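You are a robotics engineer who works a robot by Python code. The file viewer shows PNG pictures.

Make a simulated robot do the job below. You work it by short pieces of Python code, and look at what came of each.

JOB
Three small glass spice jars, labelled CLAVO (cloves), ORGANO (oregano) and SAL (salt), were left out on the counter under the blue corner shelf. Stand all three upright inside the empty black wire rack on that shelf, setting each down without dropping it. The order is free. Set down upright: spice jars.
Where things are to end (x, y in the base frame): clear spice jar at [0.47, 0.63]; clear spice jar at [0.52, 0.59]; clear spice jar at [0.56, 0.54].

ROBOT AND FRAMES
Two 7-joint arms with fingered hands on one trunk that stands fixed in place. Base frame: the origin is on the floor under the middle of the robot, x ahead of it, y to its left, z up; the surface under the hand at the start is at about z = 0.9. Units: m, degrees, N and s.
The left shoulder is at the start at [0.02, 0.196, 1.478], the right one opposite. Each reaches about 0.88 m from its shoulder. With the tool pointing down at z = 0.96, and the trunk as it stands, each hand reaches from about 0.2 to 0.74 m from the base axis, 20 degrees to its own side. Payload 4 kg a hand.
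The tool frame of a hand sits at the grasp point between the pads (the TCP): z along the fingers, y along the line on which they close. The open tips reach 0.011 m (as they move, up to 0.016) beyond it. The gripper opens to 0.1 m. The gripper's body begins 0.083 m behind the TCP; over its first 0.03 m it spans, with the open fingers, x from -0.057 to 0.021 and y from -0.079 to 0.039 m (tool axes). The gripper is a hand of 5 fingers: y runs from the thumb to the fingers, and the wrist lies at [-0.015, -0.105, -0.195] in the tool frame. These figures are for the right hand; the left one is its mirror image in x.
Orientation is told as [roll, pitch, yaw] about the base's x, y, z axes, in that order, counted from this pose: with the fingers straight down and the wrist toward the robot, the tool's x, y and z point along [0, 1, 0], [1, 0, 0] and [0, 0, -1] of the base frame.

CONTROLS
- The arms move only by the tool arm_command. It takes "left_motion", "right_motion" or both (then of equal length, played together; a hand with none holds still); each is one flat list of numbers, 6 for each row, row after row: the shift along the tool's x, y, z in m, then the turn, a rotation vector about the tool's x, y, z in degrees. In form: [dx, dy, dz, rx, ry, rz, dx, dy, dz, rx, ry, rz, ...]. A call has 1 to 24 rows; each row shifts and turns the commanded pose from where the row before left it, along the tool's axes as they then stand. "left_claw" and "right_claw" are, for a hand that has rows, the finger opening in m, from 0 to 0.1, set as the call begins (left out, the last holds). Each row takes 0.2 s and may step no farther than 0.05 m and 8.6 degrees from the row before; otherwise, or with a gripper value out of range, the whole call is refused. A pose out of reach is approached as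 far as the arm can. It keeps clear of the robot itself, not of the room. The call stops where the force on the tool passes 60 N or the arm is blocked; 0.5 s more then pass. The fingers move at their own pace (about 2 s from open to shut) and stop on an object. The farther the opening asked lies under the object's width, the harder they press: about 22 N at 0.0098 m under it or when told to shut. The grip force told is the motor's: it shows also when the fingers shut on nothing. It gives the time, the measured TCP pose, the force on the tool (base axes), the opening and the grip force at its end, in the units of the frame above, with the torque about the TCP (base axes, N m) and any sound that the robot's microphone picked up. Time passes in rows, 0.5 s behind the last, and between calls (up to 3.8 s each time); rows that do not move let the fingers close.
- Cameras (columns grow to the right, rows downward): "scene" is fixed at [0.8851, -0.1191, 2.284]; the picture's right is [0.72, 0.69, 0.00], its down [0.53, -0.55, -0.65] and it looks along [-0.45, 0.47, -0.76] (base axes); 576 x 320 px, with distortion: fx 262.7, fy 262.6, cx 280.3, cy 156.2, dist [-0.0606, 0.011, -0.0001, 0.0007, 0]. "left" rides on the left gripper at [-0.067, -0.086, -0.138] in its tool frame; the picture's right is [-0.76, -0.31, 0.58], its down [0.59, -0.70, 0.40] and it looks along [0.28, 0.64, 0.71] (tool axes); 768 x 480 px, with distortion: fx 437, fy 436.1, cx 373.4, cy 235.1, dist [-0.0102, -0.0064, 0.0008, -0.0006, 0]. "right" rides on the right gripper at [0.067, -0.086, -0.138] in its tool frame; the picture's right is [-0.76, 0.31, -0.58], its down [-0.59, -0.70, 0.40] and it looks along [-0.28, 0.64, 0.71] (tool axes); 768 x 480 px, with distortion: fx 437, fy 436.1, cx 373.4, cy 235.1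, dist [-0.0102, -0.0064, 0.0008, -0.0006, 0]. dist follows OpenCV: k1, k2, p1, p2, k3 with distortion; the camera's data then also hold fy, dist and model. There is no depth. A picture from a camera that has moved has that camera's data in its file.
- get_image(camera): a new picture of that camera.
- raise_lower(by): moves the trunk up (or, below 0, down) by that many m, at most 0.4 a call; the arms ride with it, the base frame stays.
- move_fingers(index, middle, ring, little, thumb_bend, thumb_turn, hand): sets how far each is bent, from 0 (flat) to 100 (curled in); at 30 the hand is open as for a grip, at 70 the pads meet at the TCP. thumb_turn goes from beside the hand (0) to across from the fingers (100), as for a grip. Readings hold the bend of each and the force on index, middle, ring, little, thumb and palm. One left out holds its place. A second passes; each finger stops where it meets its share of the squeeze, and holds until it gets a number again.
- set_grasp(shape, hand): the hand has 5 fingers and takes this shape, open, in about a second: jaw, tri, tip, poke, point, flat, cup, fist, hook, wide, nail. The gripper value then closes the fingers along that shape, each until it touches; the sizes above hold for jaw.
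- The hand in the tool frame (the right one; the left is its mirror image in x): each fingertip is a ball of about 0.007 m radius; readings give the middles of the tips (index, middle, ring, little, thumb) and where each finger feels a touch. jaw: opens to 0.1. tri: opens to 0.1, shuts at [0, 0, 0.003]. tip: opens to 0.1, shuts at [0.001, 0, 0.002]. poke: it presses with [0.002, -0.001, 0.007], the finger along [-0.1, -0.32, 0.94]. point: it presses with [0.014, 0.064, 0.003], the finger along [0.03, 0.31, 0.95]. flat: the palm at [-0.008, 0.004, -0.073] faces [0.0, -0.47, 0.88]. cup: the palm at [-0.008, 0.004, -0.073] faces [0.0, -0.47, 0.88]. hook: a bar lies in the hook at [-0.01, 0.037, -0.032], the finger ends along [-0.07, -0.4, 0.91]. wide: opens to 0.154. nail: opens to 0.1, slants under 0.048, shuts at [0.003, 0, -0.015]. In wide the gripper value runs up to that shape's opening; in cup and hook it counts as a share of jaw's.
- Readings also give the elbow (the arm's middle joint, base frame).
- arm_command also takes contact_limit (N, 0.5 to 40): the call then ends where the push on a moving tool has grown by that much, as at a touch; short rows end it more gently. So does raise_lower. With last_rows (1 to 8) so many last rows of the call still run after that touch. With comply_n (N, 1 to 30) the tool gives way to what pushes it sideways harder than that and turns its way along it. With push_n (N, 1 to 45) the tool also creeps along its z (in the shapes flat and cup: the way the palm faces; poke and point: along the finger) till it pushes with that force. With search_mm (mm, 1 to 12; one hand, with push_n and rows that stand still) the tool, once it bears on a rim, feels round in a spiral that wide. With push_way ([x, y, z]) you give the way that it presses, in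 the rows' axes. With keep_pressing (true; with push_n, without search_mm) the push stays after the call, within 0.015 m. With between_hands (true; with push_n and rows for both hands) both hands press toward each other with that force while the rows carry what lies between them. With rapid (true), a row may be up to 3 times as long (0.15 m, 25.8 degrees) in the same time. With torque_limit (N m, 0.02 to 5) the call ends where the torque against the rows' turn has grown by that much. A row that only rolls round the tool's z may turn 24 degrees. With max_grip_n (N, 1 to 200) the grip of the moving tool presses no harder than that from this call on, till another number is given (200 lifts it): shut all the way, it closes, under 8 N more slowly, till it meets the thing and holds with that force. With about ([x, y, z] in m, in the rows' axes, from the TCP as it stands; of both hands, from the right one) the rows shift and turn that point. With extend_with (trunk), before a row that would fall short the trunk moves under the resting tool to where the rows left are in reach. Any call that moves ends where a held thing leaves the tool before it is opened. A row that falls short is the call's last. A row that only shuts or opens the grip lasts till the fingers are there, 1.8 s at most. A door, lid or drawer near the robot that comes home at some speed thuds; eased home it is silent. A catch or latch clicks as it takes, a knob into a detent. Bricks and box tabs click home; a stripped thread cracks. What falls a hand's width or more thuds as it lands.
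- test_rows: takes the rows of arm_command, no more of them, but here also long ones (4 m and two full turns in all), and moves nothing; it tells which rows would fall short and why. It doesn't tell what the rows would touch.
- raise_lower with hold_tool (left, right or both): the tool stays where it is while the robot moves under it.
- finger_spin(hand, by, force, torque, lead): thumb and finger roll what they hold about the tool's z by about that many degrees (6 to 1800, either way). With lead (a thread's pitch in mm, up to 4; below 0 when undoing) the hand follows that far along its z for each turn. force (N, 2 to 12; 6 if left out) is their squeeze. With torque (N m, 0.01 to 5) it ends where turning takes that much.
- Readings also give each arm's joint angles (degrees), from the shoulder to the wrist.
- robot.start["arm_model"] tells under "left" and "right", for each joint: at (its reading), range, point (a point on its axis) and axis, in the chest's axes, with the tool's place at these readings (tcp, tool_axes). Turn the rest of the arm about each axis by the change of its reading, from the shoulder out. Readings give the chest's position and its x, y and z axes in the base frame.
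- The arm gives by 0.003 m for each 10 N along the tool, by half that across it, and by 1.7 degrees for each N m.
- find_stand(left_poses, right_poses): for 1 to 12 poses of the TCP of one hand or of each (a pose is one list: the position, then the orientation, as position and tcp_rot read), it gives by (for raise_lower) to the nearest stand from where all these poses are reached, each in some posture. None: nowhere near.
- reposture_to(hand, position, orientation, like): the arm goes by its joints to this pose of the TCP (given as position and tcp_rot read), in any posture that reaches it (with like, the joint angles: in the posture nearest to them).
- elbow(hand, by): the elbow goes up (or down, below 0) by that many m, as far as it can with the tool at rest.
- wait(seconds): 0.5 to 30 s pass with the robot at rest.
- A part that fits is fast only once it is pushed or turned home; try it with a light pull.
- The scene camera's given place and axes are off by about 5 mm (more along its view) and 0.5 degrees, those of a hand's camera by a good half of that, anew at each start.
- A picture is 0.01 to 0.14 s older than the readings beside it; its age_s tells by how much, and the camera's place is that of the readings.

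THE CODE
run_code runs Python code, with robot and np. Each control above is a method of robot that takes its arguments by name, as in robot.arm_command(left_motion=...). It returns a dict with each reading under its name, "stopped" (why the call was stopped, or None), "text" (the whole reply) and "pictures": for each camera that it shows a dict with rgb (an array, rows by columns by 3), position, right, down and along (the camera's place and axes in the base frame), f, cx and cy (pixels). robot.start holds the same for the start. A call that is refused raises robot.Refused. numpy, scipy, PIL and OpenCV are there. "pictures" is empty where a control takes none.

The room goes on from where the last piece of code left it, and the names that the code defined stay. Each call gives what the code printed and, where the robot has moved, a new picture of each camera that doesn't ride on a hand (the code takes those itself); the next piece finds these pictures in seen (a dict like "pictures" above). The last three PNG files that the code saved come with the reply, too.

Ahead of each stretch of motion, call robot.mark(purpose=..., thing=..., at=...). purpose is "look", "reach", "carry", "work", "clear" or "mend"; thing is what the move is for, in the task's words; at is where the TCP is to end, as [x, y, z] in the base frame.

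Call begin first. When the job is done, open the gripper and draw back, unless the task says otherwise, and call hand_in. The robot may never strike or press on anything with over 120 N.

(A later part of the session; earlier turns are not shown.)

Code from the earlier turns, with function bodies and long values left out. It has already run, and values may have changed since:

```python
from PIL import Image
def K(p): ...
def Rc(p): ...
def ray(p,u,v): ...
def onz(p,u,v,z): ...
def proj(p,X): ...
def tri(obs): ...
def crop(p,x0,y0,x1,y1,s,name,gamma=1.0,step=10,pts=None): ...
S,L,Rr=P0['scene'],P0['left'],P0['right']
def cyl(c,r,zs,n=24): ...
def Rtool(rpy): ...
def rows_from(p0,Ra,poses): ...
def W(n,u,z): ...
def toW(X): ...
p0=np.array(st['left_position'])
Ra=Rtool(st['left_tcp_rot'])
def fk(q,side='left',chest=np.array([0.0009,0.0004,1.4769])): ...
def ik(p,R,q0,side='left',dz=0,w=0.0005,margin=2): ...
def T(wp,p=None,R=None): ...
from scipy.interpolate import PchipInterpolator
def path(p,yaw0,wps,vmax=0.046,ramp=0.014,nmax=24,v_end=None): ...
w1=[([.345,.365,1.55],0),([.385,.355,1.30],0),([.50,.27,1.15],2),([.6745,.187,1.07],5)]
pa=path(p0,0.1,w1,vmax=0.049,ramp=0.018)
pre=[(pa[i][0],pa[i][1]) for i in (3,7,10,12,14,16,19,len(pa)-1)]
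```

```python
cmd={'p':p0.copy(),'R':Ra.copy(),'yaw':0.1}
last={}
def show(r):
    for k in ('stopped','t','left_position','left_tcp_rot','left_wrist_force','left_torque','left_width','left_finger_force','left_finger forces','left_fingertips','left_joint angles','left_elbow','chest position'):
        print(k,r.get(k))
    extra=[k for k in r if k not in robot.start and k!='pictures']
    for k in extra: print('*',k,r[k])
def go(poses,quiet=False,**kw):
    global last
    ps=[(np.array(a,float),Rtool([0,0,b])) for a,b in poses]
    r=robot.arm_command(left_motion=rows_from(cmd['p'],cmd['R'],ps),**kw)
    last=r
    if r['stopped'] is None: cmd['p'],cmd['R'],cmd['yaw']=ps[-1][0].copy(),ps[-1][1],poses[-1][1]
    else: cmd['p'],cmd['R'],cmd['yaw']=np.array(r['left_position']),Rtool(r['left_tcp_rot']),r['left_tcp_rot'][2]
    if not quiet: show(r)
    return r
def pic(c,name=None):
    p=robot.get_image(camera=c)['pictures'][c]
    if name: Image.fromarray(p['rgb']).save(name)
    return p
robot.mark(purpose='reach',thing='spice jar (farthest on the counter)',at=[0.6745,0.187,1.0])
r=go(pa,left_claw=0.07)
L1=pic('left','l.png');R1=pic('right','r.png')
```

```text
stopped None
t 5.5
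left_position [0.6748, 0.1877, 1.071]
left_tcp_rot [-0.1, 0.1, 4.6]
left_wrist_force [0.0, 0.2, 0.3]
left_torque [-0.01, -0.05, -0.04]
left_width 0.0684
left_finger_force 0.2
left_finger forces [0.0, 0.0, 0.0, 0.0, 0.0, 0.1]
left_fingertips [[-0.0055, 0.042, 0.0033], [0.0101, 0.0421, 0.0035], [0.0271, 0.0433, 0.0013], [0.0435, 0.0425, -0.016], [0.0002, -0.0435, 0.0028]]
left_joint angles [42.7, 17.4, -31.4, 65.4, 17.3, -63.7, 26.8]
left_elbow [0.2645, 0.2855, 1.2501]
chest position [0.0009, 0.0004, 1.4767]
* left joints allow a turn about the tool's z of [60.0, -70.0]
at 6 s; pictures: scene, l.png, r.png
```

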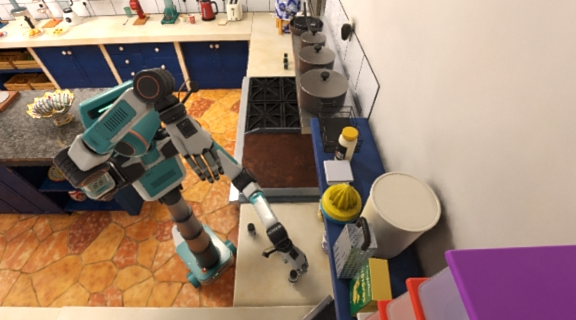

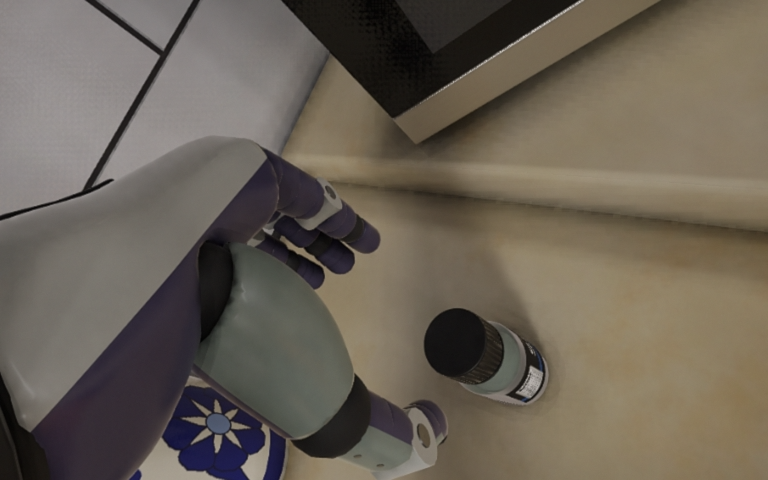

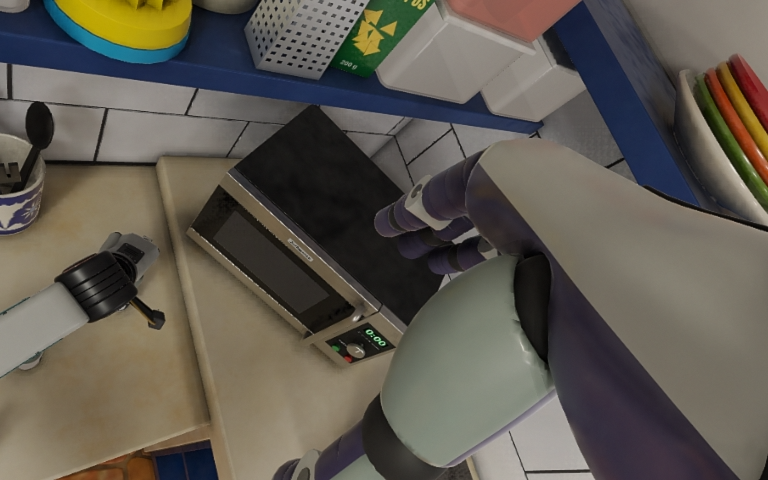

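```python
crop(L1,405,290,565,420,7,'a.png',gamma=0.55)
def tips_world(r):
    return np.array(r['left_position'])+np.array(r['left_fingertips'])@Rtool(r['left_tcp_rot']).T
crop(L1,280,180,480,460,4,'b.png',gamma=0.6,pts=tips_world(last),step=20)
```

```text
at 6 s; pictures: a.png, b.png
```

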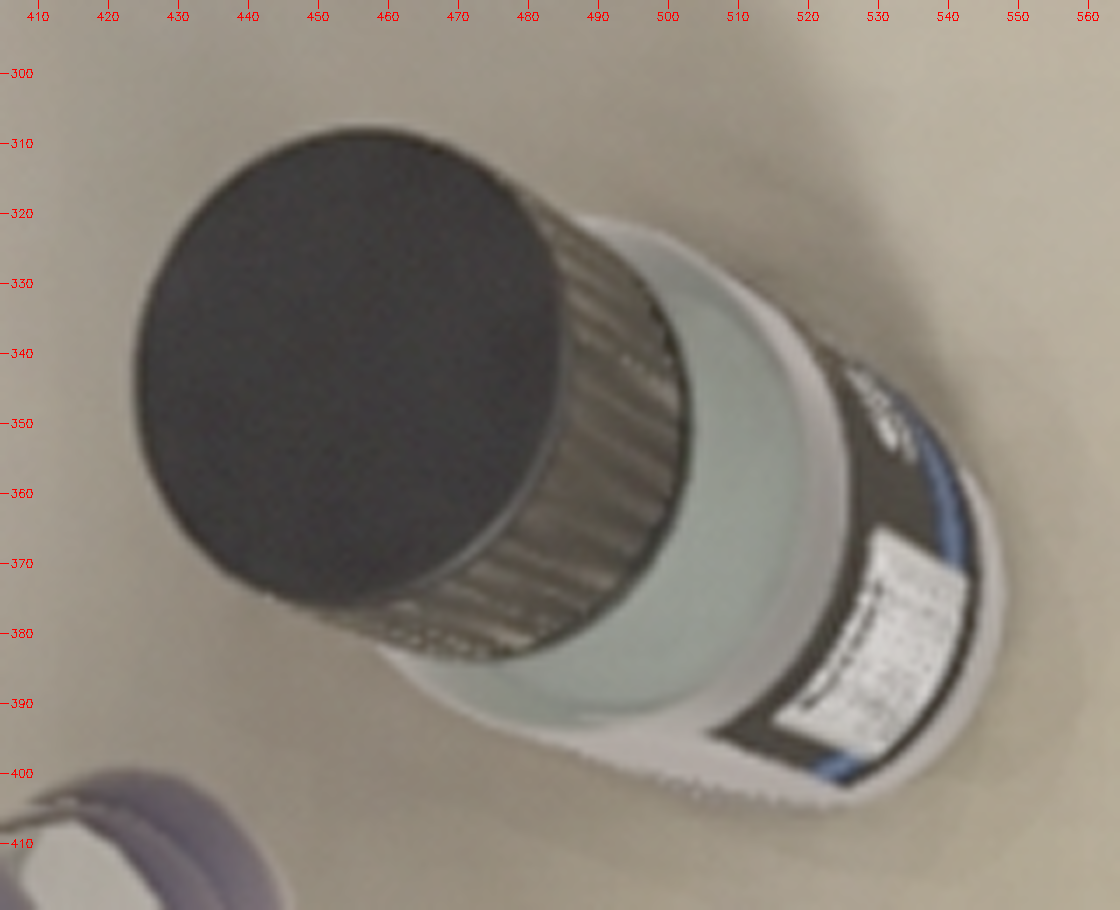

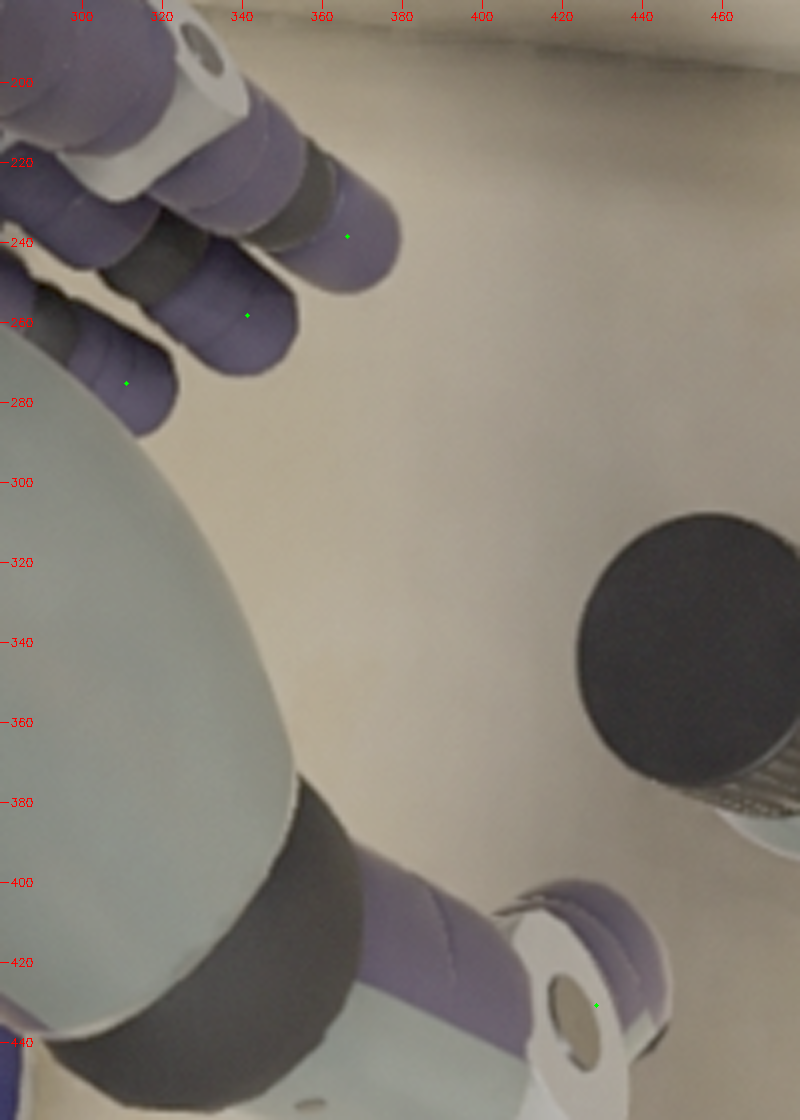

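```python
def fitc(p,pts,z):
    X=np.array([onz(p,u,v,z)[:2] for u,v in pts]);A=np.c_[2*X,np.ones(len(X))];s=np.linalg.lstsq(A,(X**2).sum(1),rcond=None)[0]
    r=np.sqrt(s[2]+s[0]**2+s[1]**2);return np.round([s[0],s[1],z,r,np.std(np.linalg.norm(X-s[:2],axis=1))],4)
np.set_printoptions(precision=4,suppress=True,linewidth=160)
top=[(457,307.5),(440,312.5),(429,324),(423.8,343),(428,360),(440,373),(452,376),(468,371),(480,358),(485.5,340),(483,324),(473,312.5)]
for z in (1.0,1.005,1.01,1.015): print(fitc(L1,top,z))
c=fitc(L1,top,1.006);uv=proj(L1,c[:3])[0]
print(tri([(L1,*uv),(S,293.1,272.8),(L,594,237.3),(Rr,125.3,285.8)]))
print(tri([(L1,*uv),(L,594,237.3)]),tri([(L1,*uv),(S,293.1,272.8)]),tri([(L1,*uv),(Rr,125.3,285.8)]))
capb=[(493,326),(501,337),(503.3,350),(500,365),(492,377),(480,383),(470,384)]
for z in (0.99,0.985,0.98): print('capb',fitc(L1,capb,z))
base=[(543,358),(547.5,368),(548.3,378),(545,390),(537,399.5),(527,404)]
for z in (0.9,0.91,0.92,0.93): 
    print('base',fitc(L1,base,z),[round(float(np.linalg.norm(onz(L1,u,v,z)[:2]-c[:2])),4) for u,v in base])
crop(L1,405,290,565,420,7,'a.png',gamma=0.55,pts=cyl(c,c[3],[1.006,.986],48)+cyl(c,.0215,[.91,.97],48))
```

```text
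[0.6841 0.1884 1.     0.0176 0.0002]
[0.682  0.1867 1.005  0.0172 0.0002]
[0.6798 0.1849 1.01   0.0168 0.0002]
[0.6777 0.1832 1.015  0.0164 0.0002]
(array([0.6758, 0.1866, 1.0081]), [0.0047, 0.0002, 0.0011, 0.0038])
(array([0.6791, 0.186 , 1.0051]), [0.0026, 0.0026]) (array([0.6771, 0.1837, 1.0162]), [0.0009, 0.0009]) (array([0.6785, 0.188 , 1.0027]), [0.0041, 0.0041])
capb [0.6787 0.1844 0.99   0.017  0.0001]
capb [0.6806 0.186  0.985  0.0174 0.0001]
capb [0.6825 0.1875 0.98   0.0178 0.0001]
base [0.6838 0.1885 0.9    0.02   0.    ] [0.0183, 0.0175, 0.0169, 0.0169, 0.0175, 0.0183]
base [0.6809 0.1861 0.91   0.0194 0.    ] [0.0195, 0.0197, 0.0198, 0.0199, 0.02, 0.0199]
base [0.678  0.1838 0.92   0.0187 0.    ] [0.0211, 0.0221, 0.0227, 0.023, 0.0227, 0.0219]
base [0.6752 0.1815 0.93   0.0181 0.    ] [0.0232, 0.0248, 0.0256, 0.026, 0.0255, 0.0242]
at 6 s; pictures: a.png
```

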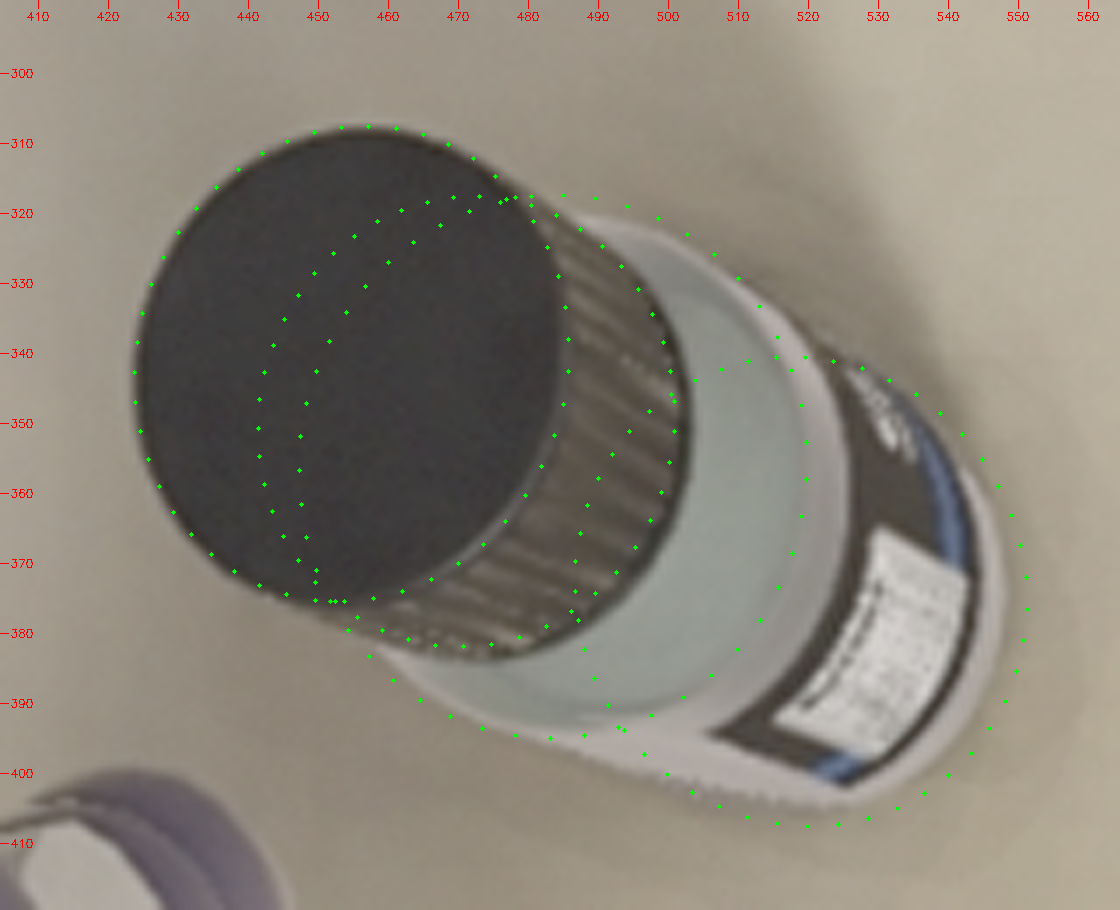

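```python
robot.mark(purpose='reach',thing='spice jar (SAL)',at=[0.680,0.1835,0.998])
r=go(path(cmd['p'],cmd['yaw'],[([.679,.1845,1.035],5),([.680,.1835,0.998],5)],vmax=0.025,ramp=0.010,v_end=0.007))
L2=pic('left','l.png')
r=go([(cmd['p'],5)],left_claw=0.025,max_grip_n=14)
print(r['text'])
L3=pic('left','a.png')
```

```text
stopped None
t 7.2
left_position [0.6808, 0.185, 0.999]
left_tcp_rot [-0.1, 0.1, 4.6]
left_wrist_force [-0.5, 0.9, -0.6]
left_torque [0.01, 0.02, 0.01]
left_width 0.0684
left_finger_force 0.1
left_finger forces [0.1, 0.0, 0.1, 0.0, 0.0, 0.2]
left_fingertips [[-0.0055, 0.042, 0.0033], [0.0101, 0.0421, 0.0035], [0.0271, 0.0433, 0.0013], [0.0435, 0.0425, -0.016], [0.0002, -0.0435, 0.0028]]
left_joint angles [42.4, 13.3, -32.3, 51.2, 15.2, -51.2, 25.8]
left_elbow [0.268, 0.2591, 1.2469]
chest position [0.001, 0.0004, 1.4767]
* left joints allow a turn about the tool's z of [40.0, -50.0]
stopped None
t 9.6
left_position [0.6799, 0.1847, 0.9989]
left_tcp_rot [-0.1, 0.1, 4.6]
left_wrist_force [0.0, 0.2, 0.0]
left_torque [0.06, -0.01, 0.01]
left_width 0.027
left_finger_force 3.9
left_finger forces [3.6, 0.5, 0.0, 0.0, 4.1, 0.0]
left_fingertips [[-0.0055, 0.0176, 0.0042], [0.0109, 0.0187, 0.0033], [0.0273, 0.0123, 0.0016], [0.0429, 0.0144, -0.0112], [0.0, -0.0282, 0.0033]]
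left_joint angles [42.4, 13.2, -32.3, 51.1, 15.1, -51.1, 25.8]
left_elbow [0.268, 0.2591, 1.2469]
chest position [0.0012, 0.0003, 1.4767]
* left_mean force [-0.09, 0.01, 0.15]
* left_touch [[-0.0038, 0.0125, 0.0039], [0.0101, 0.0132, 0.0034], None, None, [0.0001, -0.0223, 0.0033]]
* right_mean force [0.03, -0.06, -0.05]
* left joints allow a turn about the tool's z of [40.0, -50.0]
t: 9.6
left_position: [0.6799, 0.1847, 0.9989]
left_tcp_rot: [-0.1, 0.1, 4.6]
left_wrist_force: [0.0, 0.2, 0.0]
left_mean force: [-0.09, 0.01, 0.15]
left_torque: [0.06, -0.01, 0.01]
left_width: 0.027
left_finger_force: 3.9
left_shape: jaw
left_bend: [60.0, 61.0, 66.0, 65.0, 55.0, 100.0]
left_finger forces: [3.6, 0.5, 0.0, 0.0, 4.1, 0.0]
left_fingertips: [[-0.0055, 0.0176, 0.0042], [0.0109, 0.0187, 0.0033], [0.0273, 0.0123, 0.0016], [0.0429, 0.0144, -0.0112], [0.0, -0.0282, 0.0033]]
left_touch: [[-0.0038, 0.0125, 0.0039], [0.0101, 0.0132, 0.0034], -, -, [0.0001, -0.0223, 0.0033]]
left_joint angles: [42.4, 13.2, -32.3, 51.1, 15.1, -51.1, 25.8]
left_elbow: [0.268, 0.2591, 1.2469]
right_position: [0.447, 0.0585, 1.754]
right_tcp_rot: [0.1, 0.1, 0.1]
right_wrist_force: [0.1, -0.2, 0.0]
right_mean force: [0.03, -0.06, -0.05]
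right_torque: [-0.01, -0.02, -0.02]
right_width: 0.1001
right_finger_force: 0.0
right_shape: jaw
right_bend: [30.0, 30.0, 30.0, 30.0, 30.0, 98.0]
right_finger forces: [0.0, 0.0, 0.0, 0.0, 0.1, 0.1]
right_fingertips: [[0.0056, 0.0551, -0.0004], [-0.0115, 0.0563, 0.0042], [-0.028, 0.0569, -0.0003], [-0.0425, 0.053, -0.0215], [0.0005, -0.0576, 0.0029]]
right_joint angles: [144.6, 2.6, -87.4, 52.6, -77.8, 103.1, -128.2]
right_elbow: [0.2179, -0.1801, 1.7606]
left joints allow a turn about the tool's z of: [40.0, -50.0]
trunk travel left (down, up): [-0.675, 0.072]
chest position: [0.0012, 0.0003, 1.4767]
chest axes: [[1.0, -0.0001, -0.0017], [0.0001, 1.0, -0.0001], [0.0017, 0.0001, 1.0]]
at 10 s; pictures: scene, l.png, a.png
```

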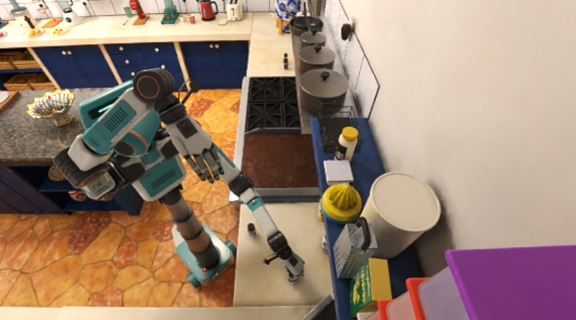

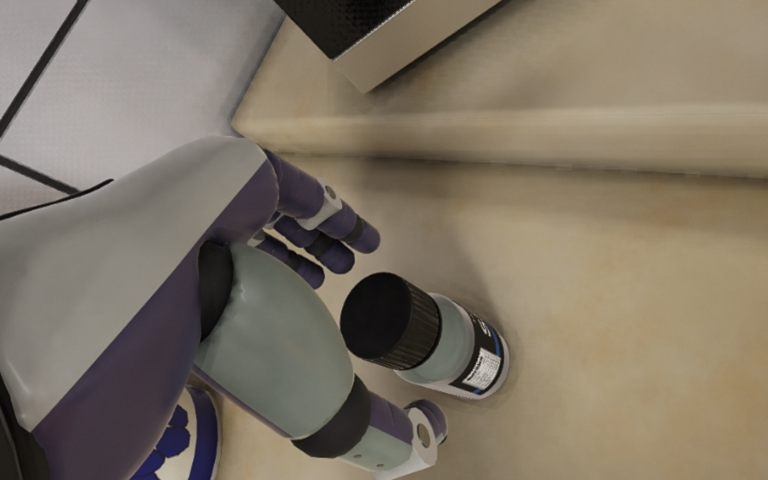

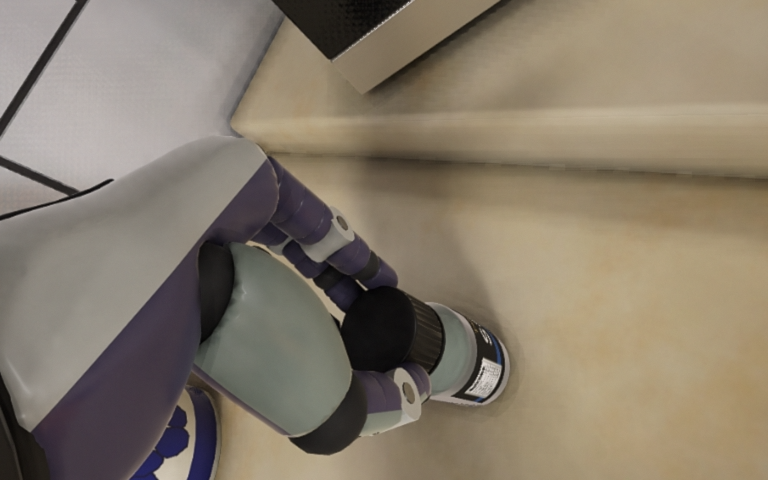

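```python
crop(L2,330,260,520,415,6,'a.png',gamma=0.5)
crop(L3,330,260,520,415,6,'b.png',gamma=0.5)
```

```text
at 10 s; pictures: a.png, b.png
```

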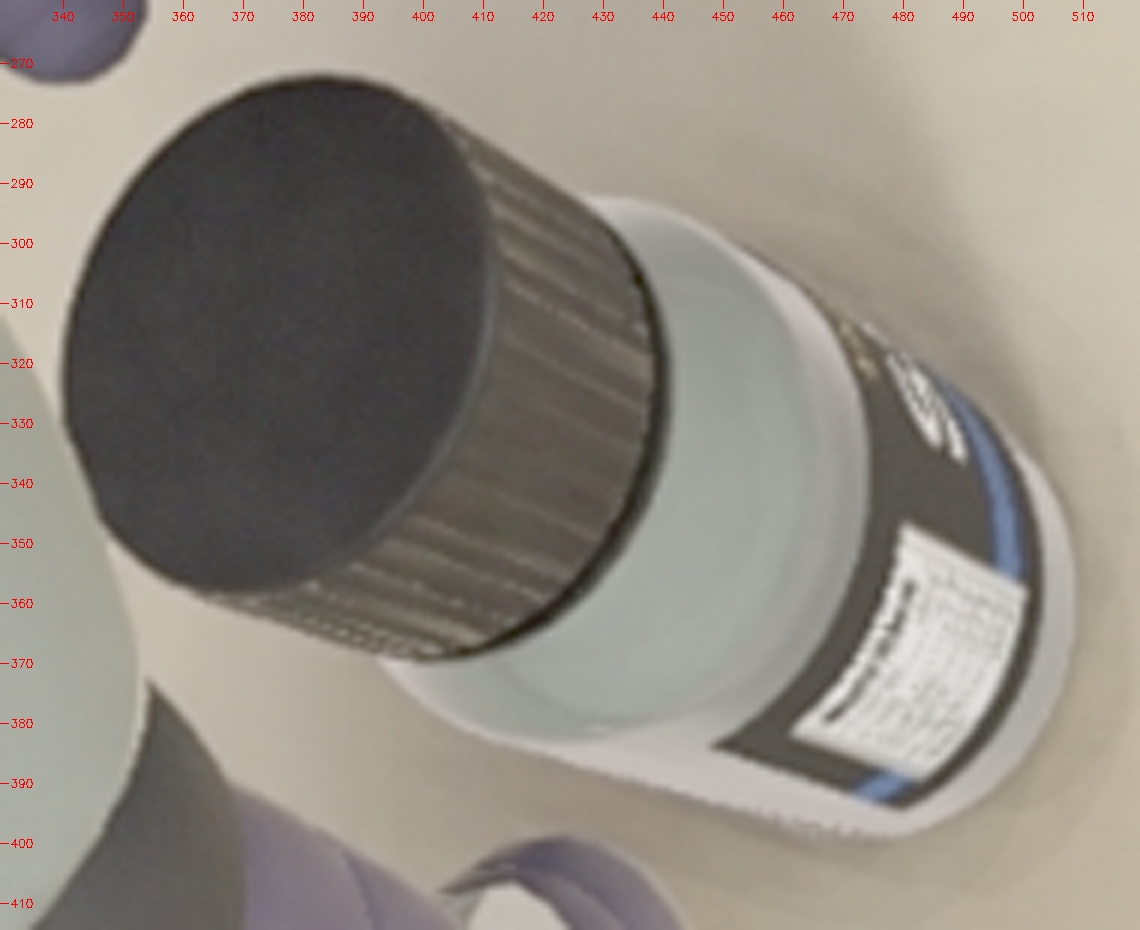

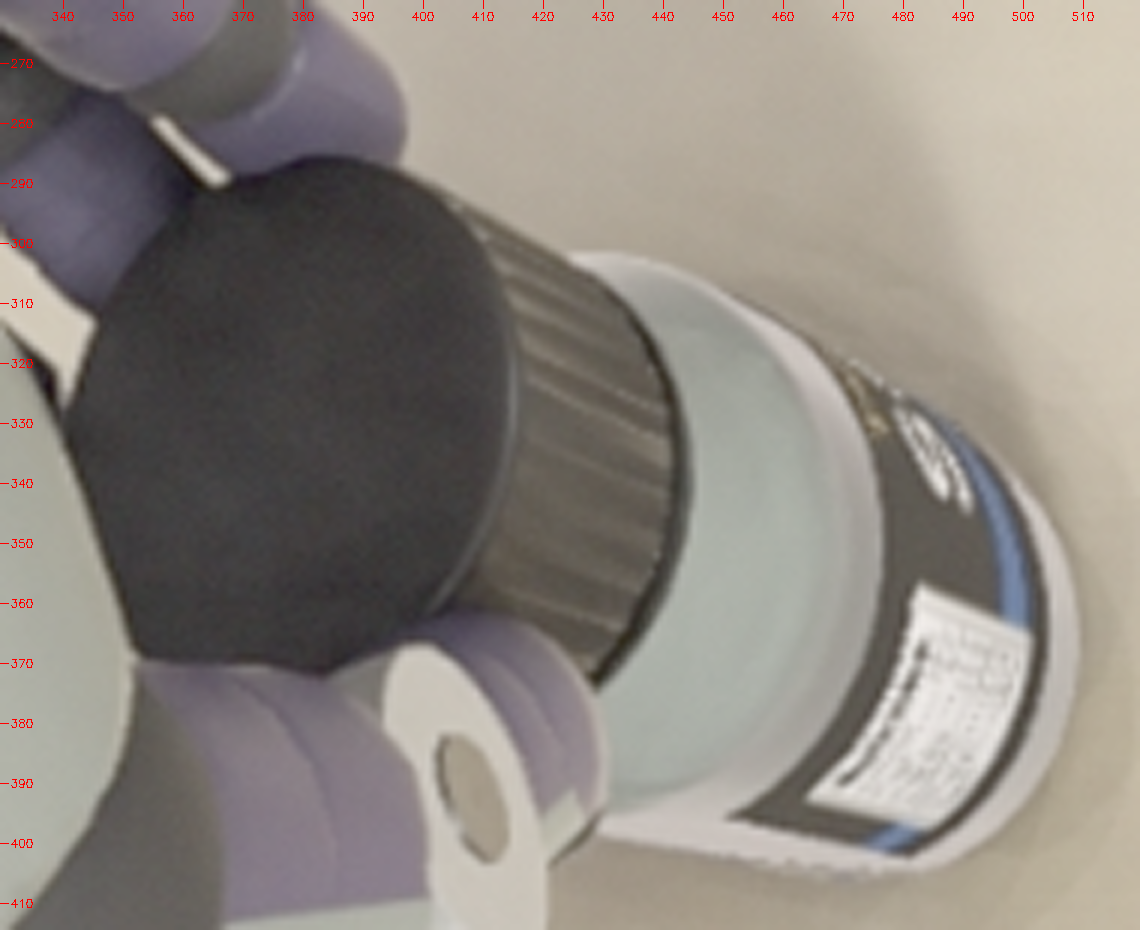

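```python
top2=[(383,271.8),(365,276.5),(350,290),(340.2,320),(346,345),(367,358.5),(390,351),(406,332),(412.3,305),(408,286),(397,275)]
top3=[(385,285.3),(365,290.5),(348,308),(341,328),(400,289.5),(412,303),(416.5,325),(412,346),(403,360)]
base2=[(503,339),(508.5,355),(507,372),(500,386),(490,395),(480,399)]
base3=[(503,345),(509.3,362),(508,378),(501,392),(491,402),(480,406)]
for z in (1.0,1.004,1.008,1.012): print(fitc(L1,top,z),fitc(L2,top2,z),fitc(L3,top3,z))
for z in (.9,.905,.91,.915): print(fitc(L1,base,z),fitc(L2,base2,z),fitc(L3,base3,z))
```

```text
[0.6841 0.1884 1.     0.0176 0.0002] [0.6828 0.1872 1.     0.0175 0.0002] [0.6783 0.1882 1.     0.0182 0.0001]
[0.6824 0.187  1.004  0.0173 0.0002] [0.6803 0.1851 1.004  0.017  0.0002] [0.676  0.186  1.004  0.0176 0.0001]
[0.6807 0.1856 1.008  0.017  0.0002] [0.6779 0.1829 1.008  0.0165 0.0002] [0.6737 0.1838 1.008  0.0171 0.0001]
[0.679  0.1842 1.012  0.0166 0.0002] [0.6754 0.1807 1.012  0.016  0.0001] [0.6715 0.1816 1.012  0.0166 0.0001]
[0.6838 0.1885 0.9    0.02   0.    ] [0.6852 0.1899 0.9    0.0216 0.    ] [0.6834 0.1904 0.9    0.0215 0.0001]
[0.6823 0.1873 0.905  0.0197 0.    ] [0.6834 0.1883 0.905  0.0212 0.    ] [0.6817 0.1887 0.905  0.0211 0.0001]
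[0.6809 0.1861 0.91   0.0194 0.    ] [0.6815 0.1867 0.91   0.0207 0.    ] [0.6799 0.1871 0.91   0.0206 0.0001]
[0.6795 0.185  0.915  0.019  0.    ] [0.6797 0.1851 0.915  0.0202 0.    ] [0.6782 0.1854 0.915  0.0202 0.0001]
at 10 s; pictures: none, as the robot has not moved
```

```python
r=go([(cmd['p']+np.array([0.0025,0,-0.001]),5),(cmd['p']+np.array([0.0025,0,-0.001]),5)],left_claw=0.015,max_grip_n=14)
L4=pic('left'); crop(L4,330,260,520,415,6,'b.png',gamma=0.5)
```

```text
stopped None
t 10.5
left_position [0.6818, 0.184, 0.9995]
left_tcp_rot [-0.1, 0.1, 4.6]
left_wrist_force [0.7, -1.2, 0.1]
left_torque [0.0, -0.03, 0.0]
left_width 0.0249
left_finger_force 13.8
left_finger forces [9.0, 4.8, 0.0, 0.0, 14.0, 0.1]
left_fingertips [[-0.0055, 0.0176, 0.0042], [0.0113, 0.0186, 0.0037], [0.0272, 0.0113, 0.001], [0.0423, 0.0121, -0.0115], [0.0003, -0.0261, 0.0029]]
left_joint angles [42.8, 12.9, -32.3, 50.1, 15.2, -50.7, 25.6]
left_elbow [0.2679, 0.2545, 1.2476]
chest position [0.001, 0.0003, 1.4767]
* left_touch [[-0.0046, 0.0138, 0.0042], [0.0101, 0.0141, 0.0042], None, None, [0.0003, -0.0213, 0.0035]]
* left joints allow a turn about the tool's z of [40.0, -50.0]
at 11 s; pictures: scene, b.png
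```

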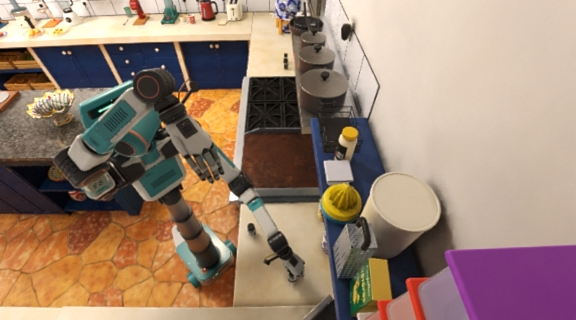

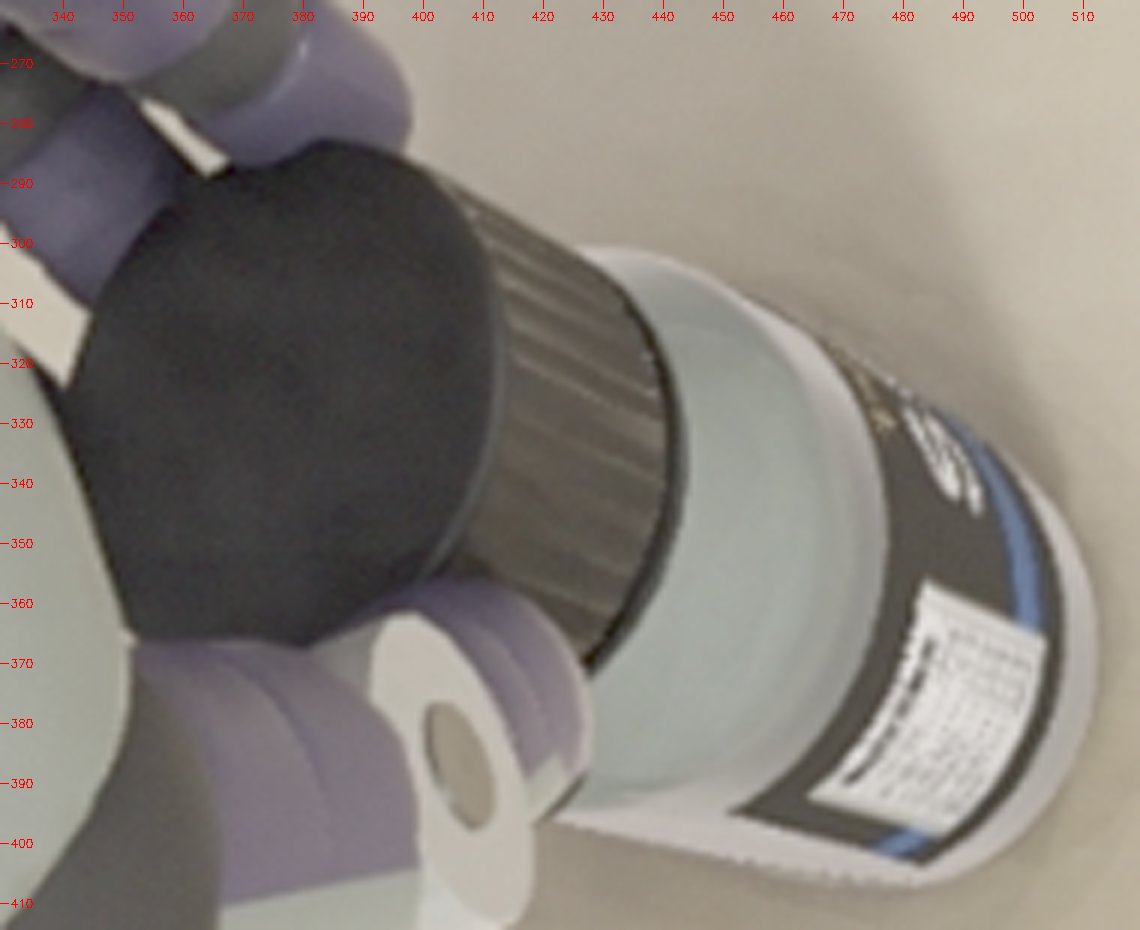

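```python
robot.mark(purpose='carry',thing='spice jar (SAL)',at=[0.56,0.54,1.615])
r=robot.raise_lower(by=0.065);last=r;show(r);print(r['chest axes'],r['right_position'])
L5=pic('left'); crop(L5,330,260,520,415,6,'b.png',gamma=0.5)
```

```text
stopped None
t 11.9
left_position [0.6821, 0.185, 1.0633]
left_tcp_rot [-0.1, 0.1, 4.6]
left_wrist_force [0.9, -0.1, -1.5]
left_torque [0.0, 0.04, 0.04]
left_width 0.0244
left_finger_force 13.9
left_finger forces [8.9, 4.7, 0.0, 0.1, 13.8, 0.0]
left_fingertips [[-0.0055, 0.0176, 0.0042], [0.0113, 0.0186, 0.0037], [0.0272, 0.0113, 0.001], [0.0423, 0.0121, -0.0115], [0.0003, -0.0261, 0.0029]]
left_joint angles [40.5, 8.0, -19.6, 50.1, 7.9, -52.1, 18.2]
left_elbow [0.2619, 0.2334, 1.3011]
chest position [0.0009, 0.0003, 1.5402]
* left_touch [[-0.0054, 0.0138, 0.0038], [0.0098, 0.0139, 0.0037], None, None, [0.0003, -0.0211, 0.0026]]
[[1.0, -0.0001, -0.0001], [0.0001, 1.0, -0.0002], [0.0001, 0.0002, 1.0]] [0.4485, 0.057, 1.8184]
at 12 s; pictures: scene, b.png
```

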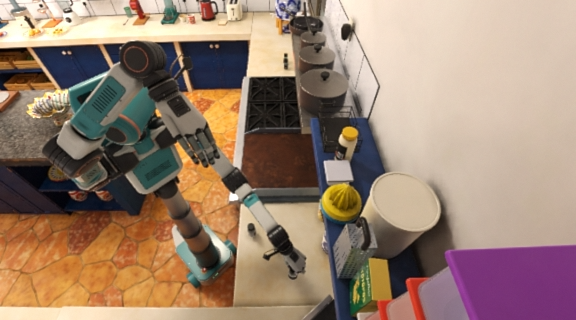

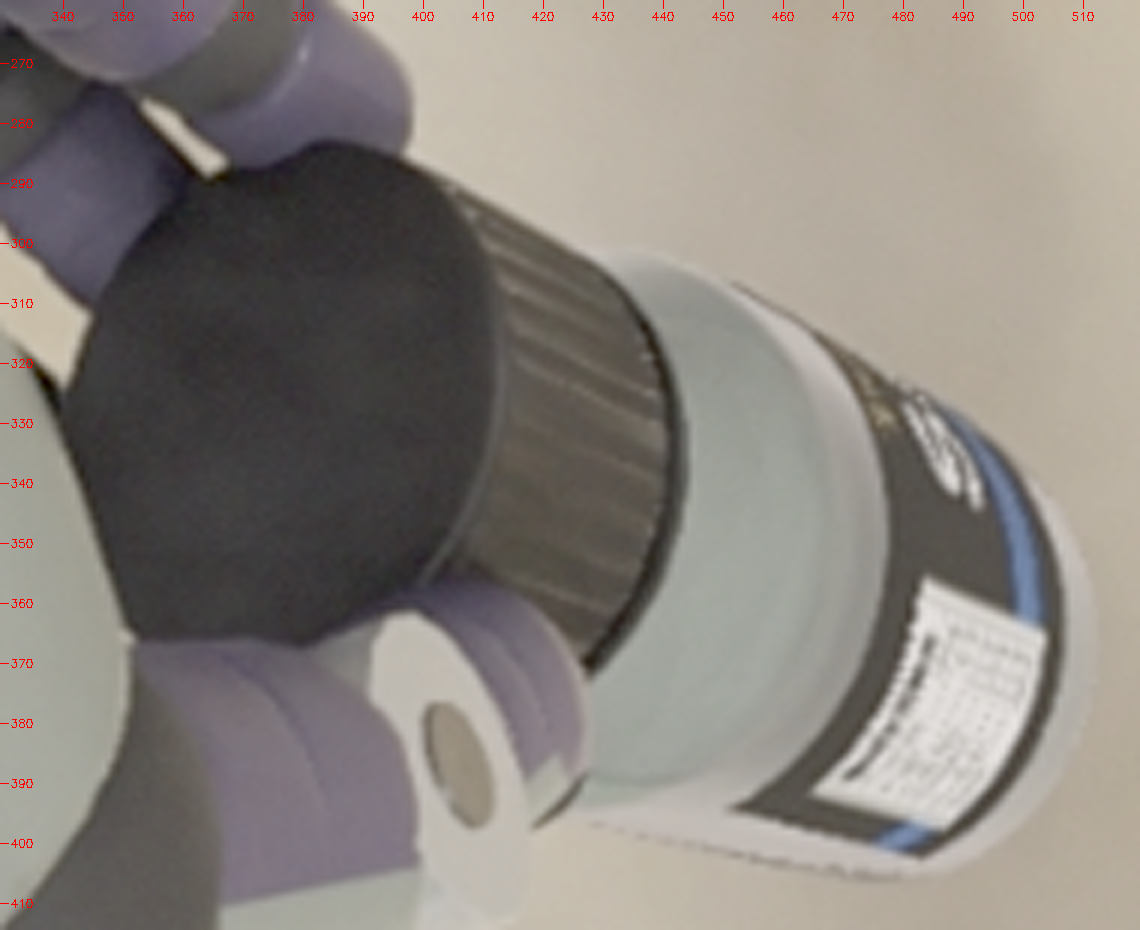

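```python
cmd['p']=np.array(last['left_position']);cmd['R']=Rtool(last['left_tcp_rot']);cmd['yaw']=4.6
w=[([.625,.205,1.18],12),([.52,.28,1.39],28),(W(-.21,-.12,1.60),40),(W(-.165,-.08,1.70),44.5),(W(-.10,-.064,1.718),44.5)]
pa=path(cmd['p'],cmd['yaw'],w,vmax=0.046,ramp=0.012);print(len(pa))
for a,b in pa: print(toW(a),round(b,1))
print(T(pa,cmd['p'],cmd['R']))
print(T(pa[2::3]+[pa[-1],(W(-.04,-.064,1.715),44.5),(W(-.012,-.064,1.69),44.5),(W(-.012,-.064,1.61),44.5)],cmd['p'],cmd['R']))
```

```text
21
[-0.1789 -0.396   1.0736] 5.2
[-0.1841 -0.387   1.0942] 6.5
[-0.1913 -0.373   1.1249] 8.4
[-0.1997 -0.3541  1.164 ] 10.9
[-0.2071 -0.334   1.2026] 13.6
[-0.2134 -0.3116  1.2402] 16.5
[-0.2184 -0.2879  1.2771] 19.5
[-0.2221 -0.2639  1.314 ] 22.4
[-0.2244 -0.2406  1.3515] 25.3
[-0.2251 -0.219   1.39  ] 28.0
[-0.2256 -0.1986  1.4292] 30.5
[-0.2263 -0.1784  1.4685] 32.9
[-0.2257 -0.1588  1.508 ] 35.1
[-0.2221 -0.1404  1.5481] 37.3
[-0.2137 -0.1242  1.5882] 39.4
[-0.2007 -0.1109  1.6283] 41.4
[-0.1861 -0.0977  1.6678] 43.4
[-0.164  -0.0793  1.7007] 44.5
[-0.1338 -0.0693  1.7131] 44.5
[-0.1114 -0.0658  1.7172] 44.5
[-0.1   -0.064  1.718] 44.5
every row is in reach
every row is in reach
at 12 s; pictures: scene
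```

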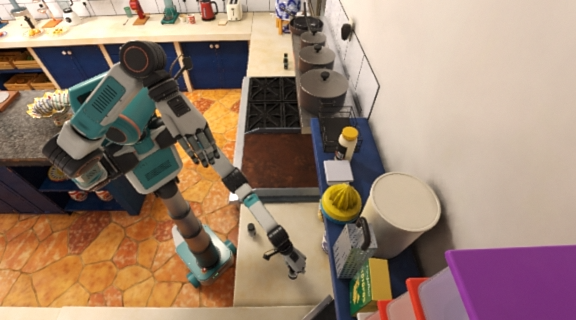

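```python
r=go(pa)
L6=pic('left','l.png');S6=pic('scene');crop(S6,280,70,390,190,8,'b.png',gamma=0.7)
```

```text
stopped None
t 16.8
left_position [0.4972, 0.4753, 1.7184]
left_tcp_rot [0.0, -0.1, 44.7]
left_wrist_force [0.6, -0.2, -0.9]
left_torque [-0.01, -0.03, 0.0]
left_width 0.0243
left_finger_force 14.0
left_finger forces [9.0, 5.2, 0.0, 0.0, 13.5, 0.0]
left_fingertips [[-0.0055, 0.0176, 0.0042], [0.0105, 0.018, 0.004], [0.0272, 0.0113, 0.001], [0.0423, 0.0121, -0.0115], [-0.0008, -0.0263, 0.0036]]
left_joint angles [135.4, 54.5, -93.6, 68.6, 69.8, -108.1, 45.6]
left_elbow [0.1771, 0.4571, 1.7031]
chest position [0.0005, 0.0006, 1.544]
* left_touch [[-0.0049, 0.0142, 0.0042], [0.0081, 0.0137, 0.0044], None, None, [-0.0009, -0.0212, 0.0025]]
* left joints allow a turn about the tool's z of [80.0, -60.0]
at 17 s; pictures: scene, l.png, b.png
```

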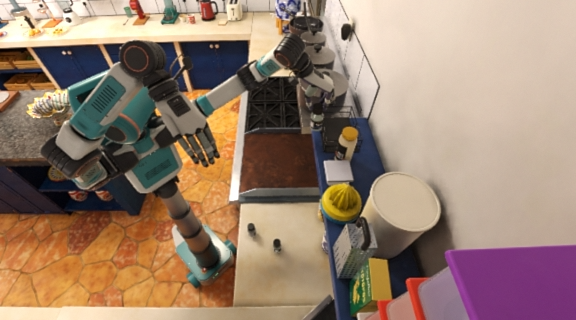

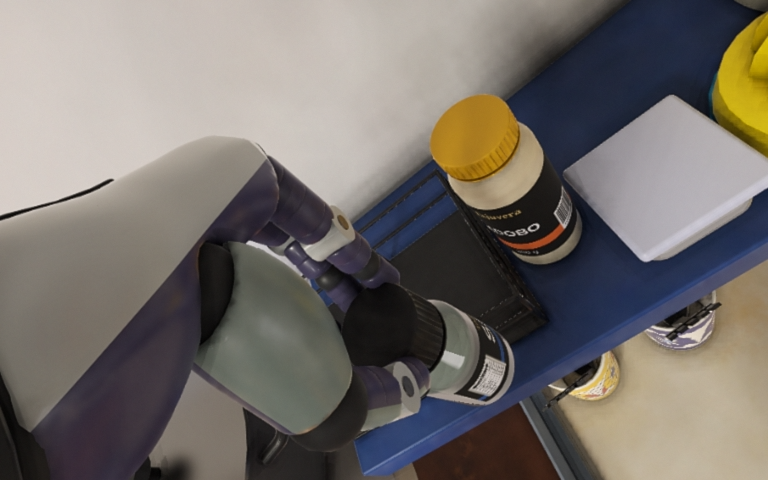

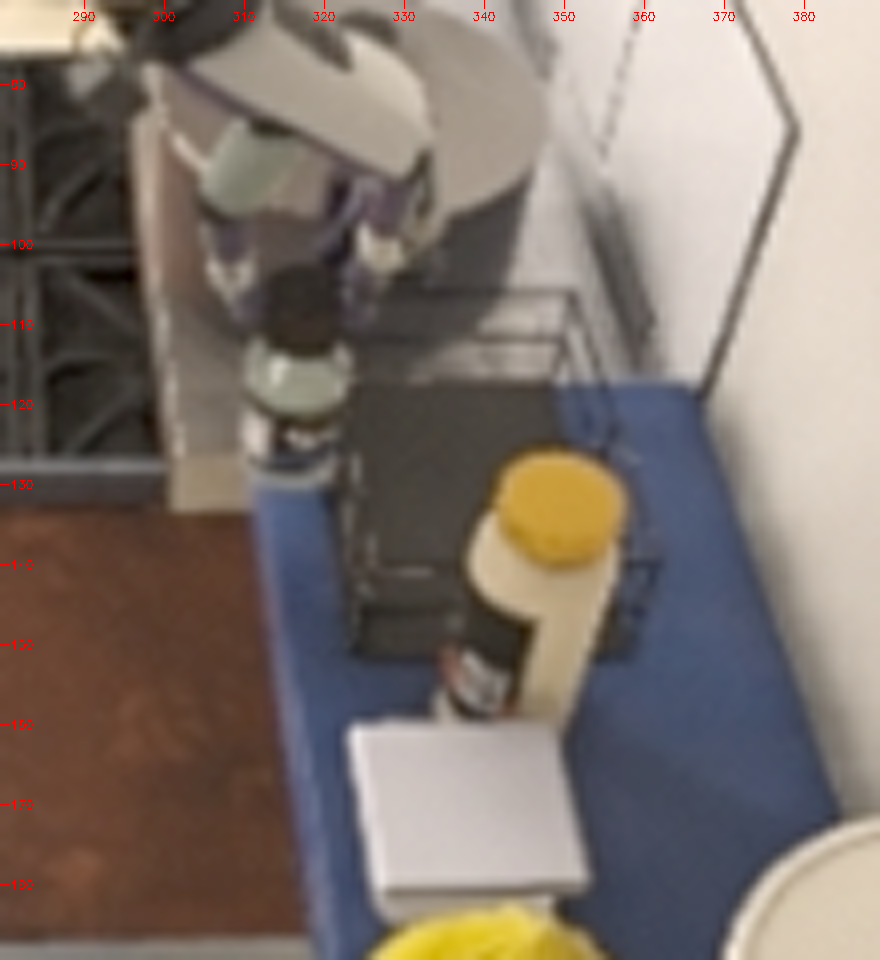

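```python
rk=[W(n,u,z) for n in(-.068,.068) for u in(-.1,.1) for z in(1.525,1.587)]
crop(L6,340,150,590,420,4,'a.png',gamma=0.45,pts=rk)
print('bottle cap',toW(tri([(L6,469,130),(S,349.7,131.5)])[0]),tri([(L6,469,130),(S,349.7,131.5)]))
```

```text
bottle cap [-0.0037 -0.1361  1.6699] (array([0.6198, 0.4943, 1.6699]), [0.0001, 0.0001])
at 17 s; pictures: a.png
```

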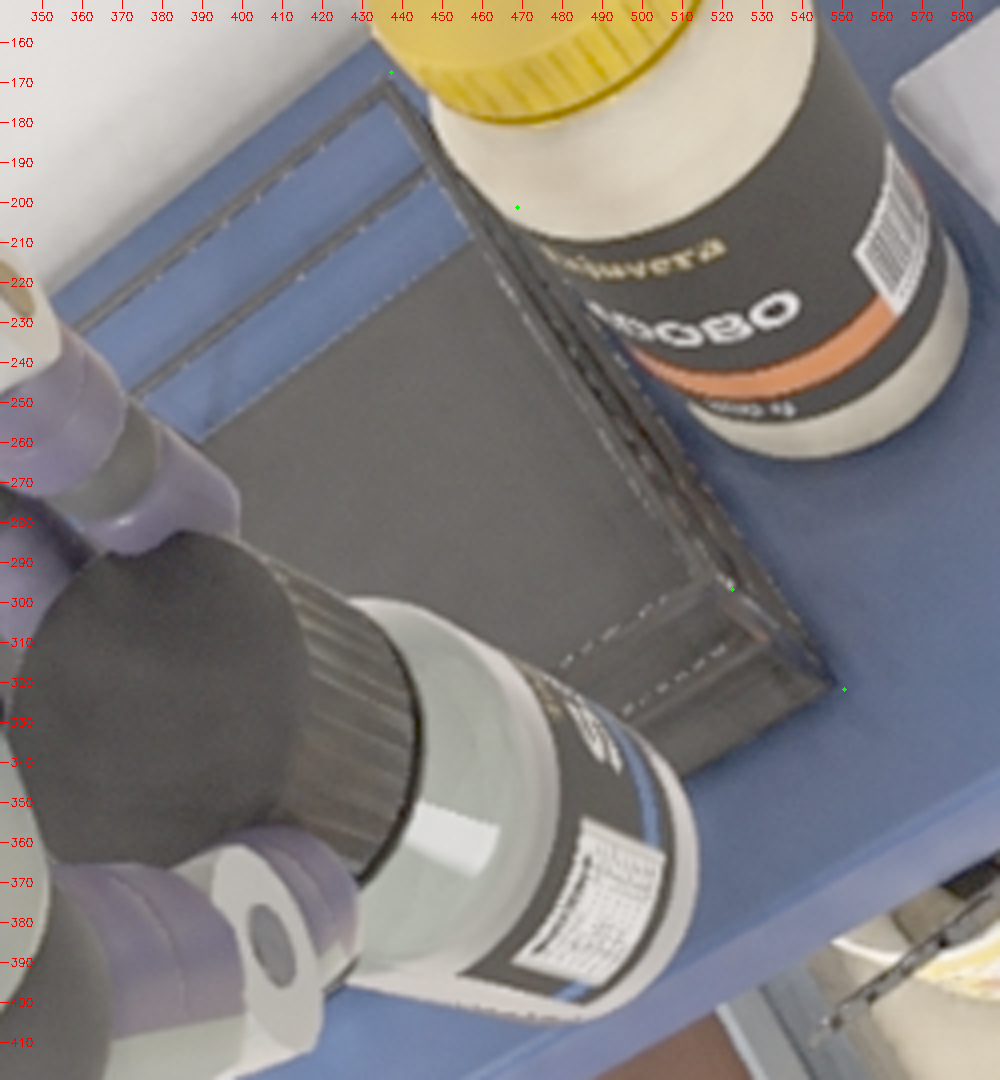

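```python
tgt=W(-.0108,-.0638,0)
robot.mark(purpose='carry',thing='spice jar (SAL)',at=[float(tgt[0]),float(tgt[1]),1.617])
pa=path(cmd['p'],44.5,[(W(-.045,-.064,1.715),44.5),(W(-.014,-.0638,1.688),44.5),(tgt+[0,0,1.636],44.5)],vmax=0.024,ramp=0.010,v_end=0.006)
r=go(pa,quiet=True);print(r['stopped'],toW(r['left_position']),r['left_wrist_force'],r['left_joint angles'])
if r['stopped'] is None:
    r=go([(tgt+[0,0,z],44.5) for z in np.arange(1.632,1.603,-0.003)],contact_limit=2.5)
    print(toW(r['left_position']))
L7=pic('left','l.png');S7=pic('scene');crop(S7,280,70,390,190,8,'b.png',gamma=0.7)
```

```text
None [-0.0141 -0.0626  1.636 ] [0.8, 0.3, -1.2] [125.4, 55.1, -95.8, 58.3, 68.2, -93.2, 40.1]
stopped stopped in row 6 (left hand): the force on the tool changed by as much as was asked; the commanded pose now lies on the row's line, as far along as the tool got
t 20.5
left_position [0.5615, 0.5381, 1.6235]
left_tcp_rot [0.0, -0.1, 44.7]
left_wrist_force [0.4, -0.3, 0.0]
left_torque [-0.06, 0.01, 0.0]
left_width 0.0231
left_finger_force 14.2
left_finger forces [8.9, 5.5, 0.0, 0.0, 13.9, 0.0]
left_fingertips [[-0.0055, 0.0176, 0.0042], [0.0105, 0.018, 0.004], [0.0272, 0.0113, 0.001], [0.0423, 0.0121, -0.0115], [0.0006, -0.0261, 0.0033]]
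left_joint angles [124.2, 56.6, -95.4, 60.8, 67.9, -92.8, 41.5]
left_elbow [0.1996, 0.4665, 1.6617]
chest position [0.0002, 0.0001, 1.5416]
* left_touch [[-0.0042, 0.0143, 0.0048], [0.0096, 0.0141, 0.0044], None, None, [0.0003, -0.021, 0.0028]]
* left joints allow a turn about the tool's z of [70.0, -60.0]
* stopped in row 6 (left hand) the force on the tool changed by as much as was asked; the commanded pose now lies on the row's line, as far along as the tool got
[-0.0146 -0.064   1.6235]
at 21 s; pictures: scene, l.png, b.png
```

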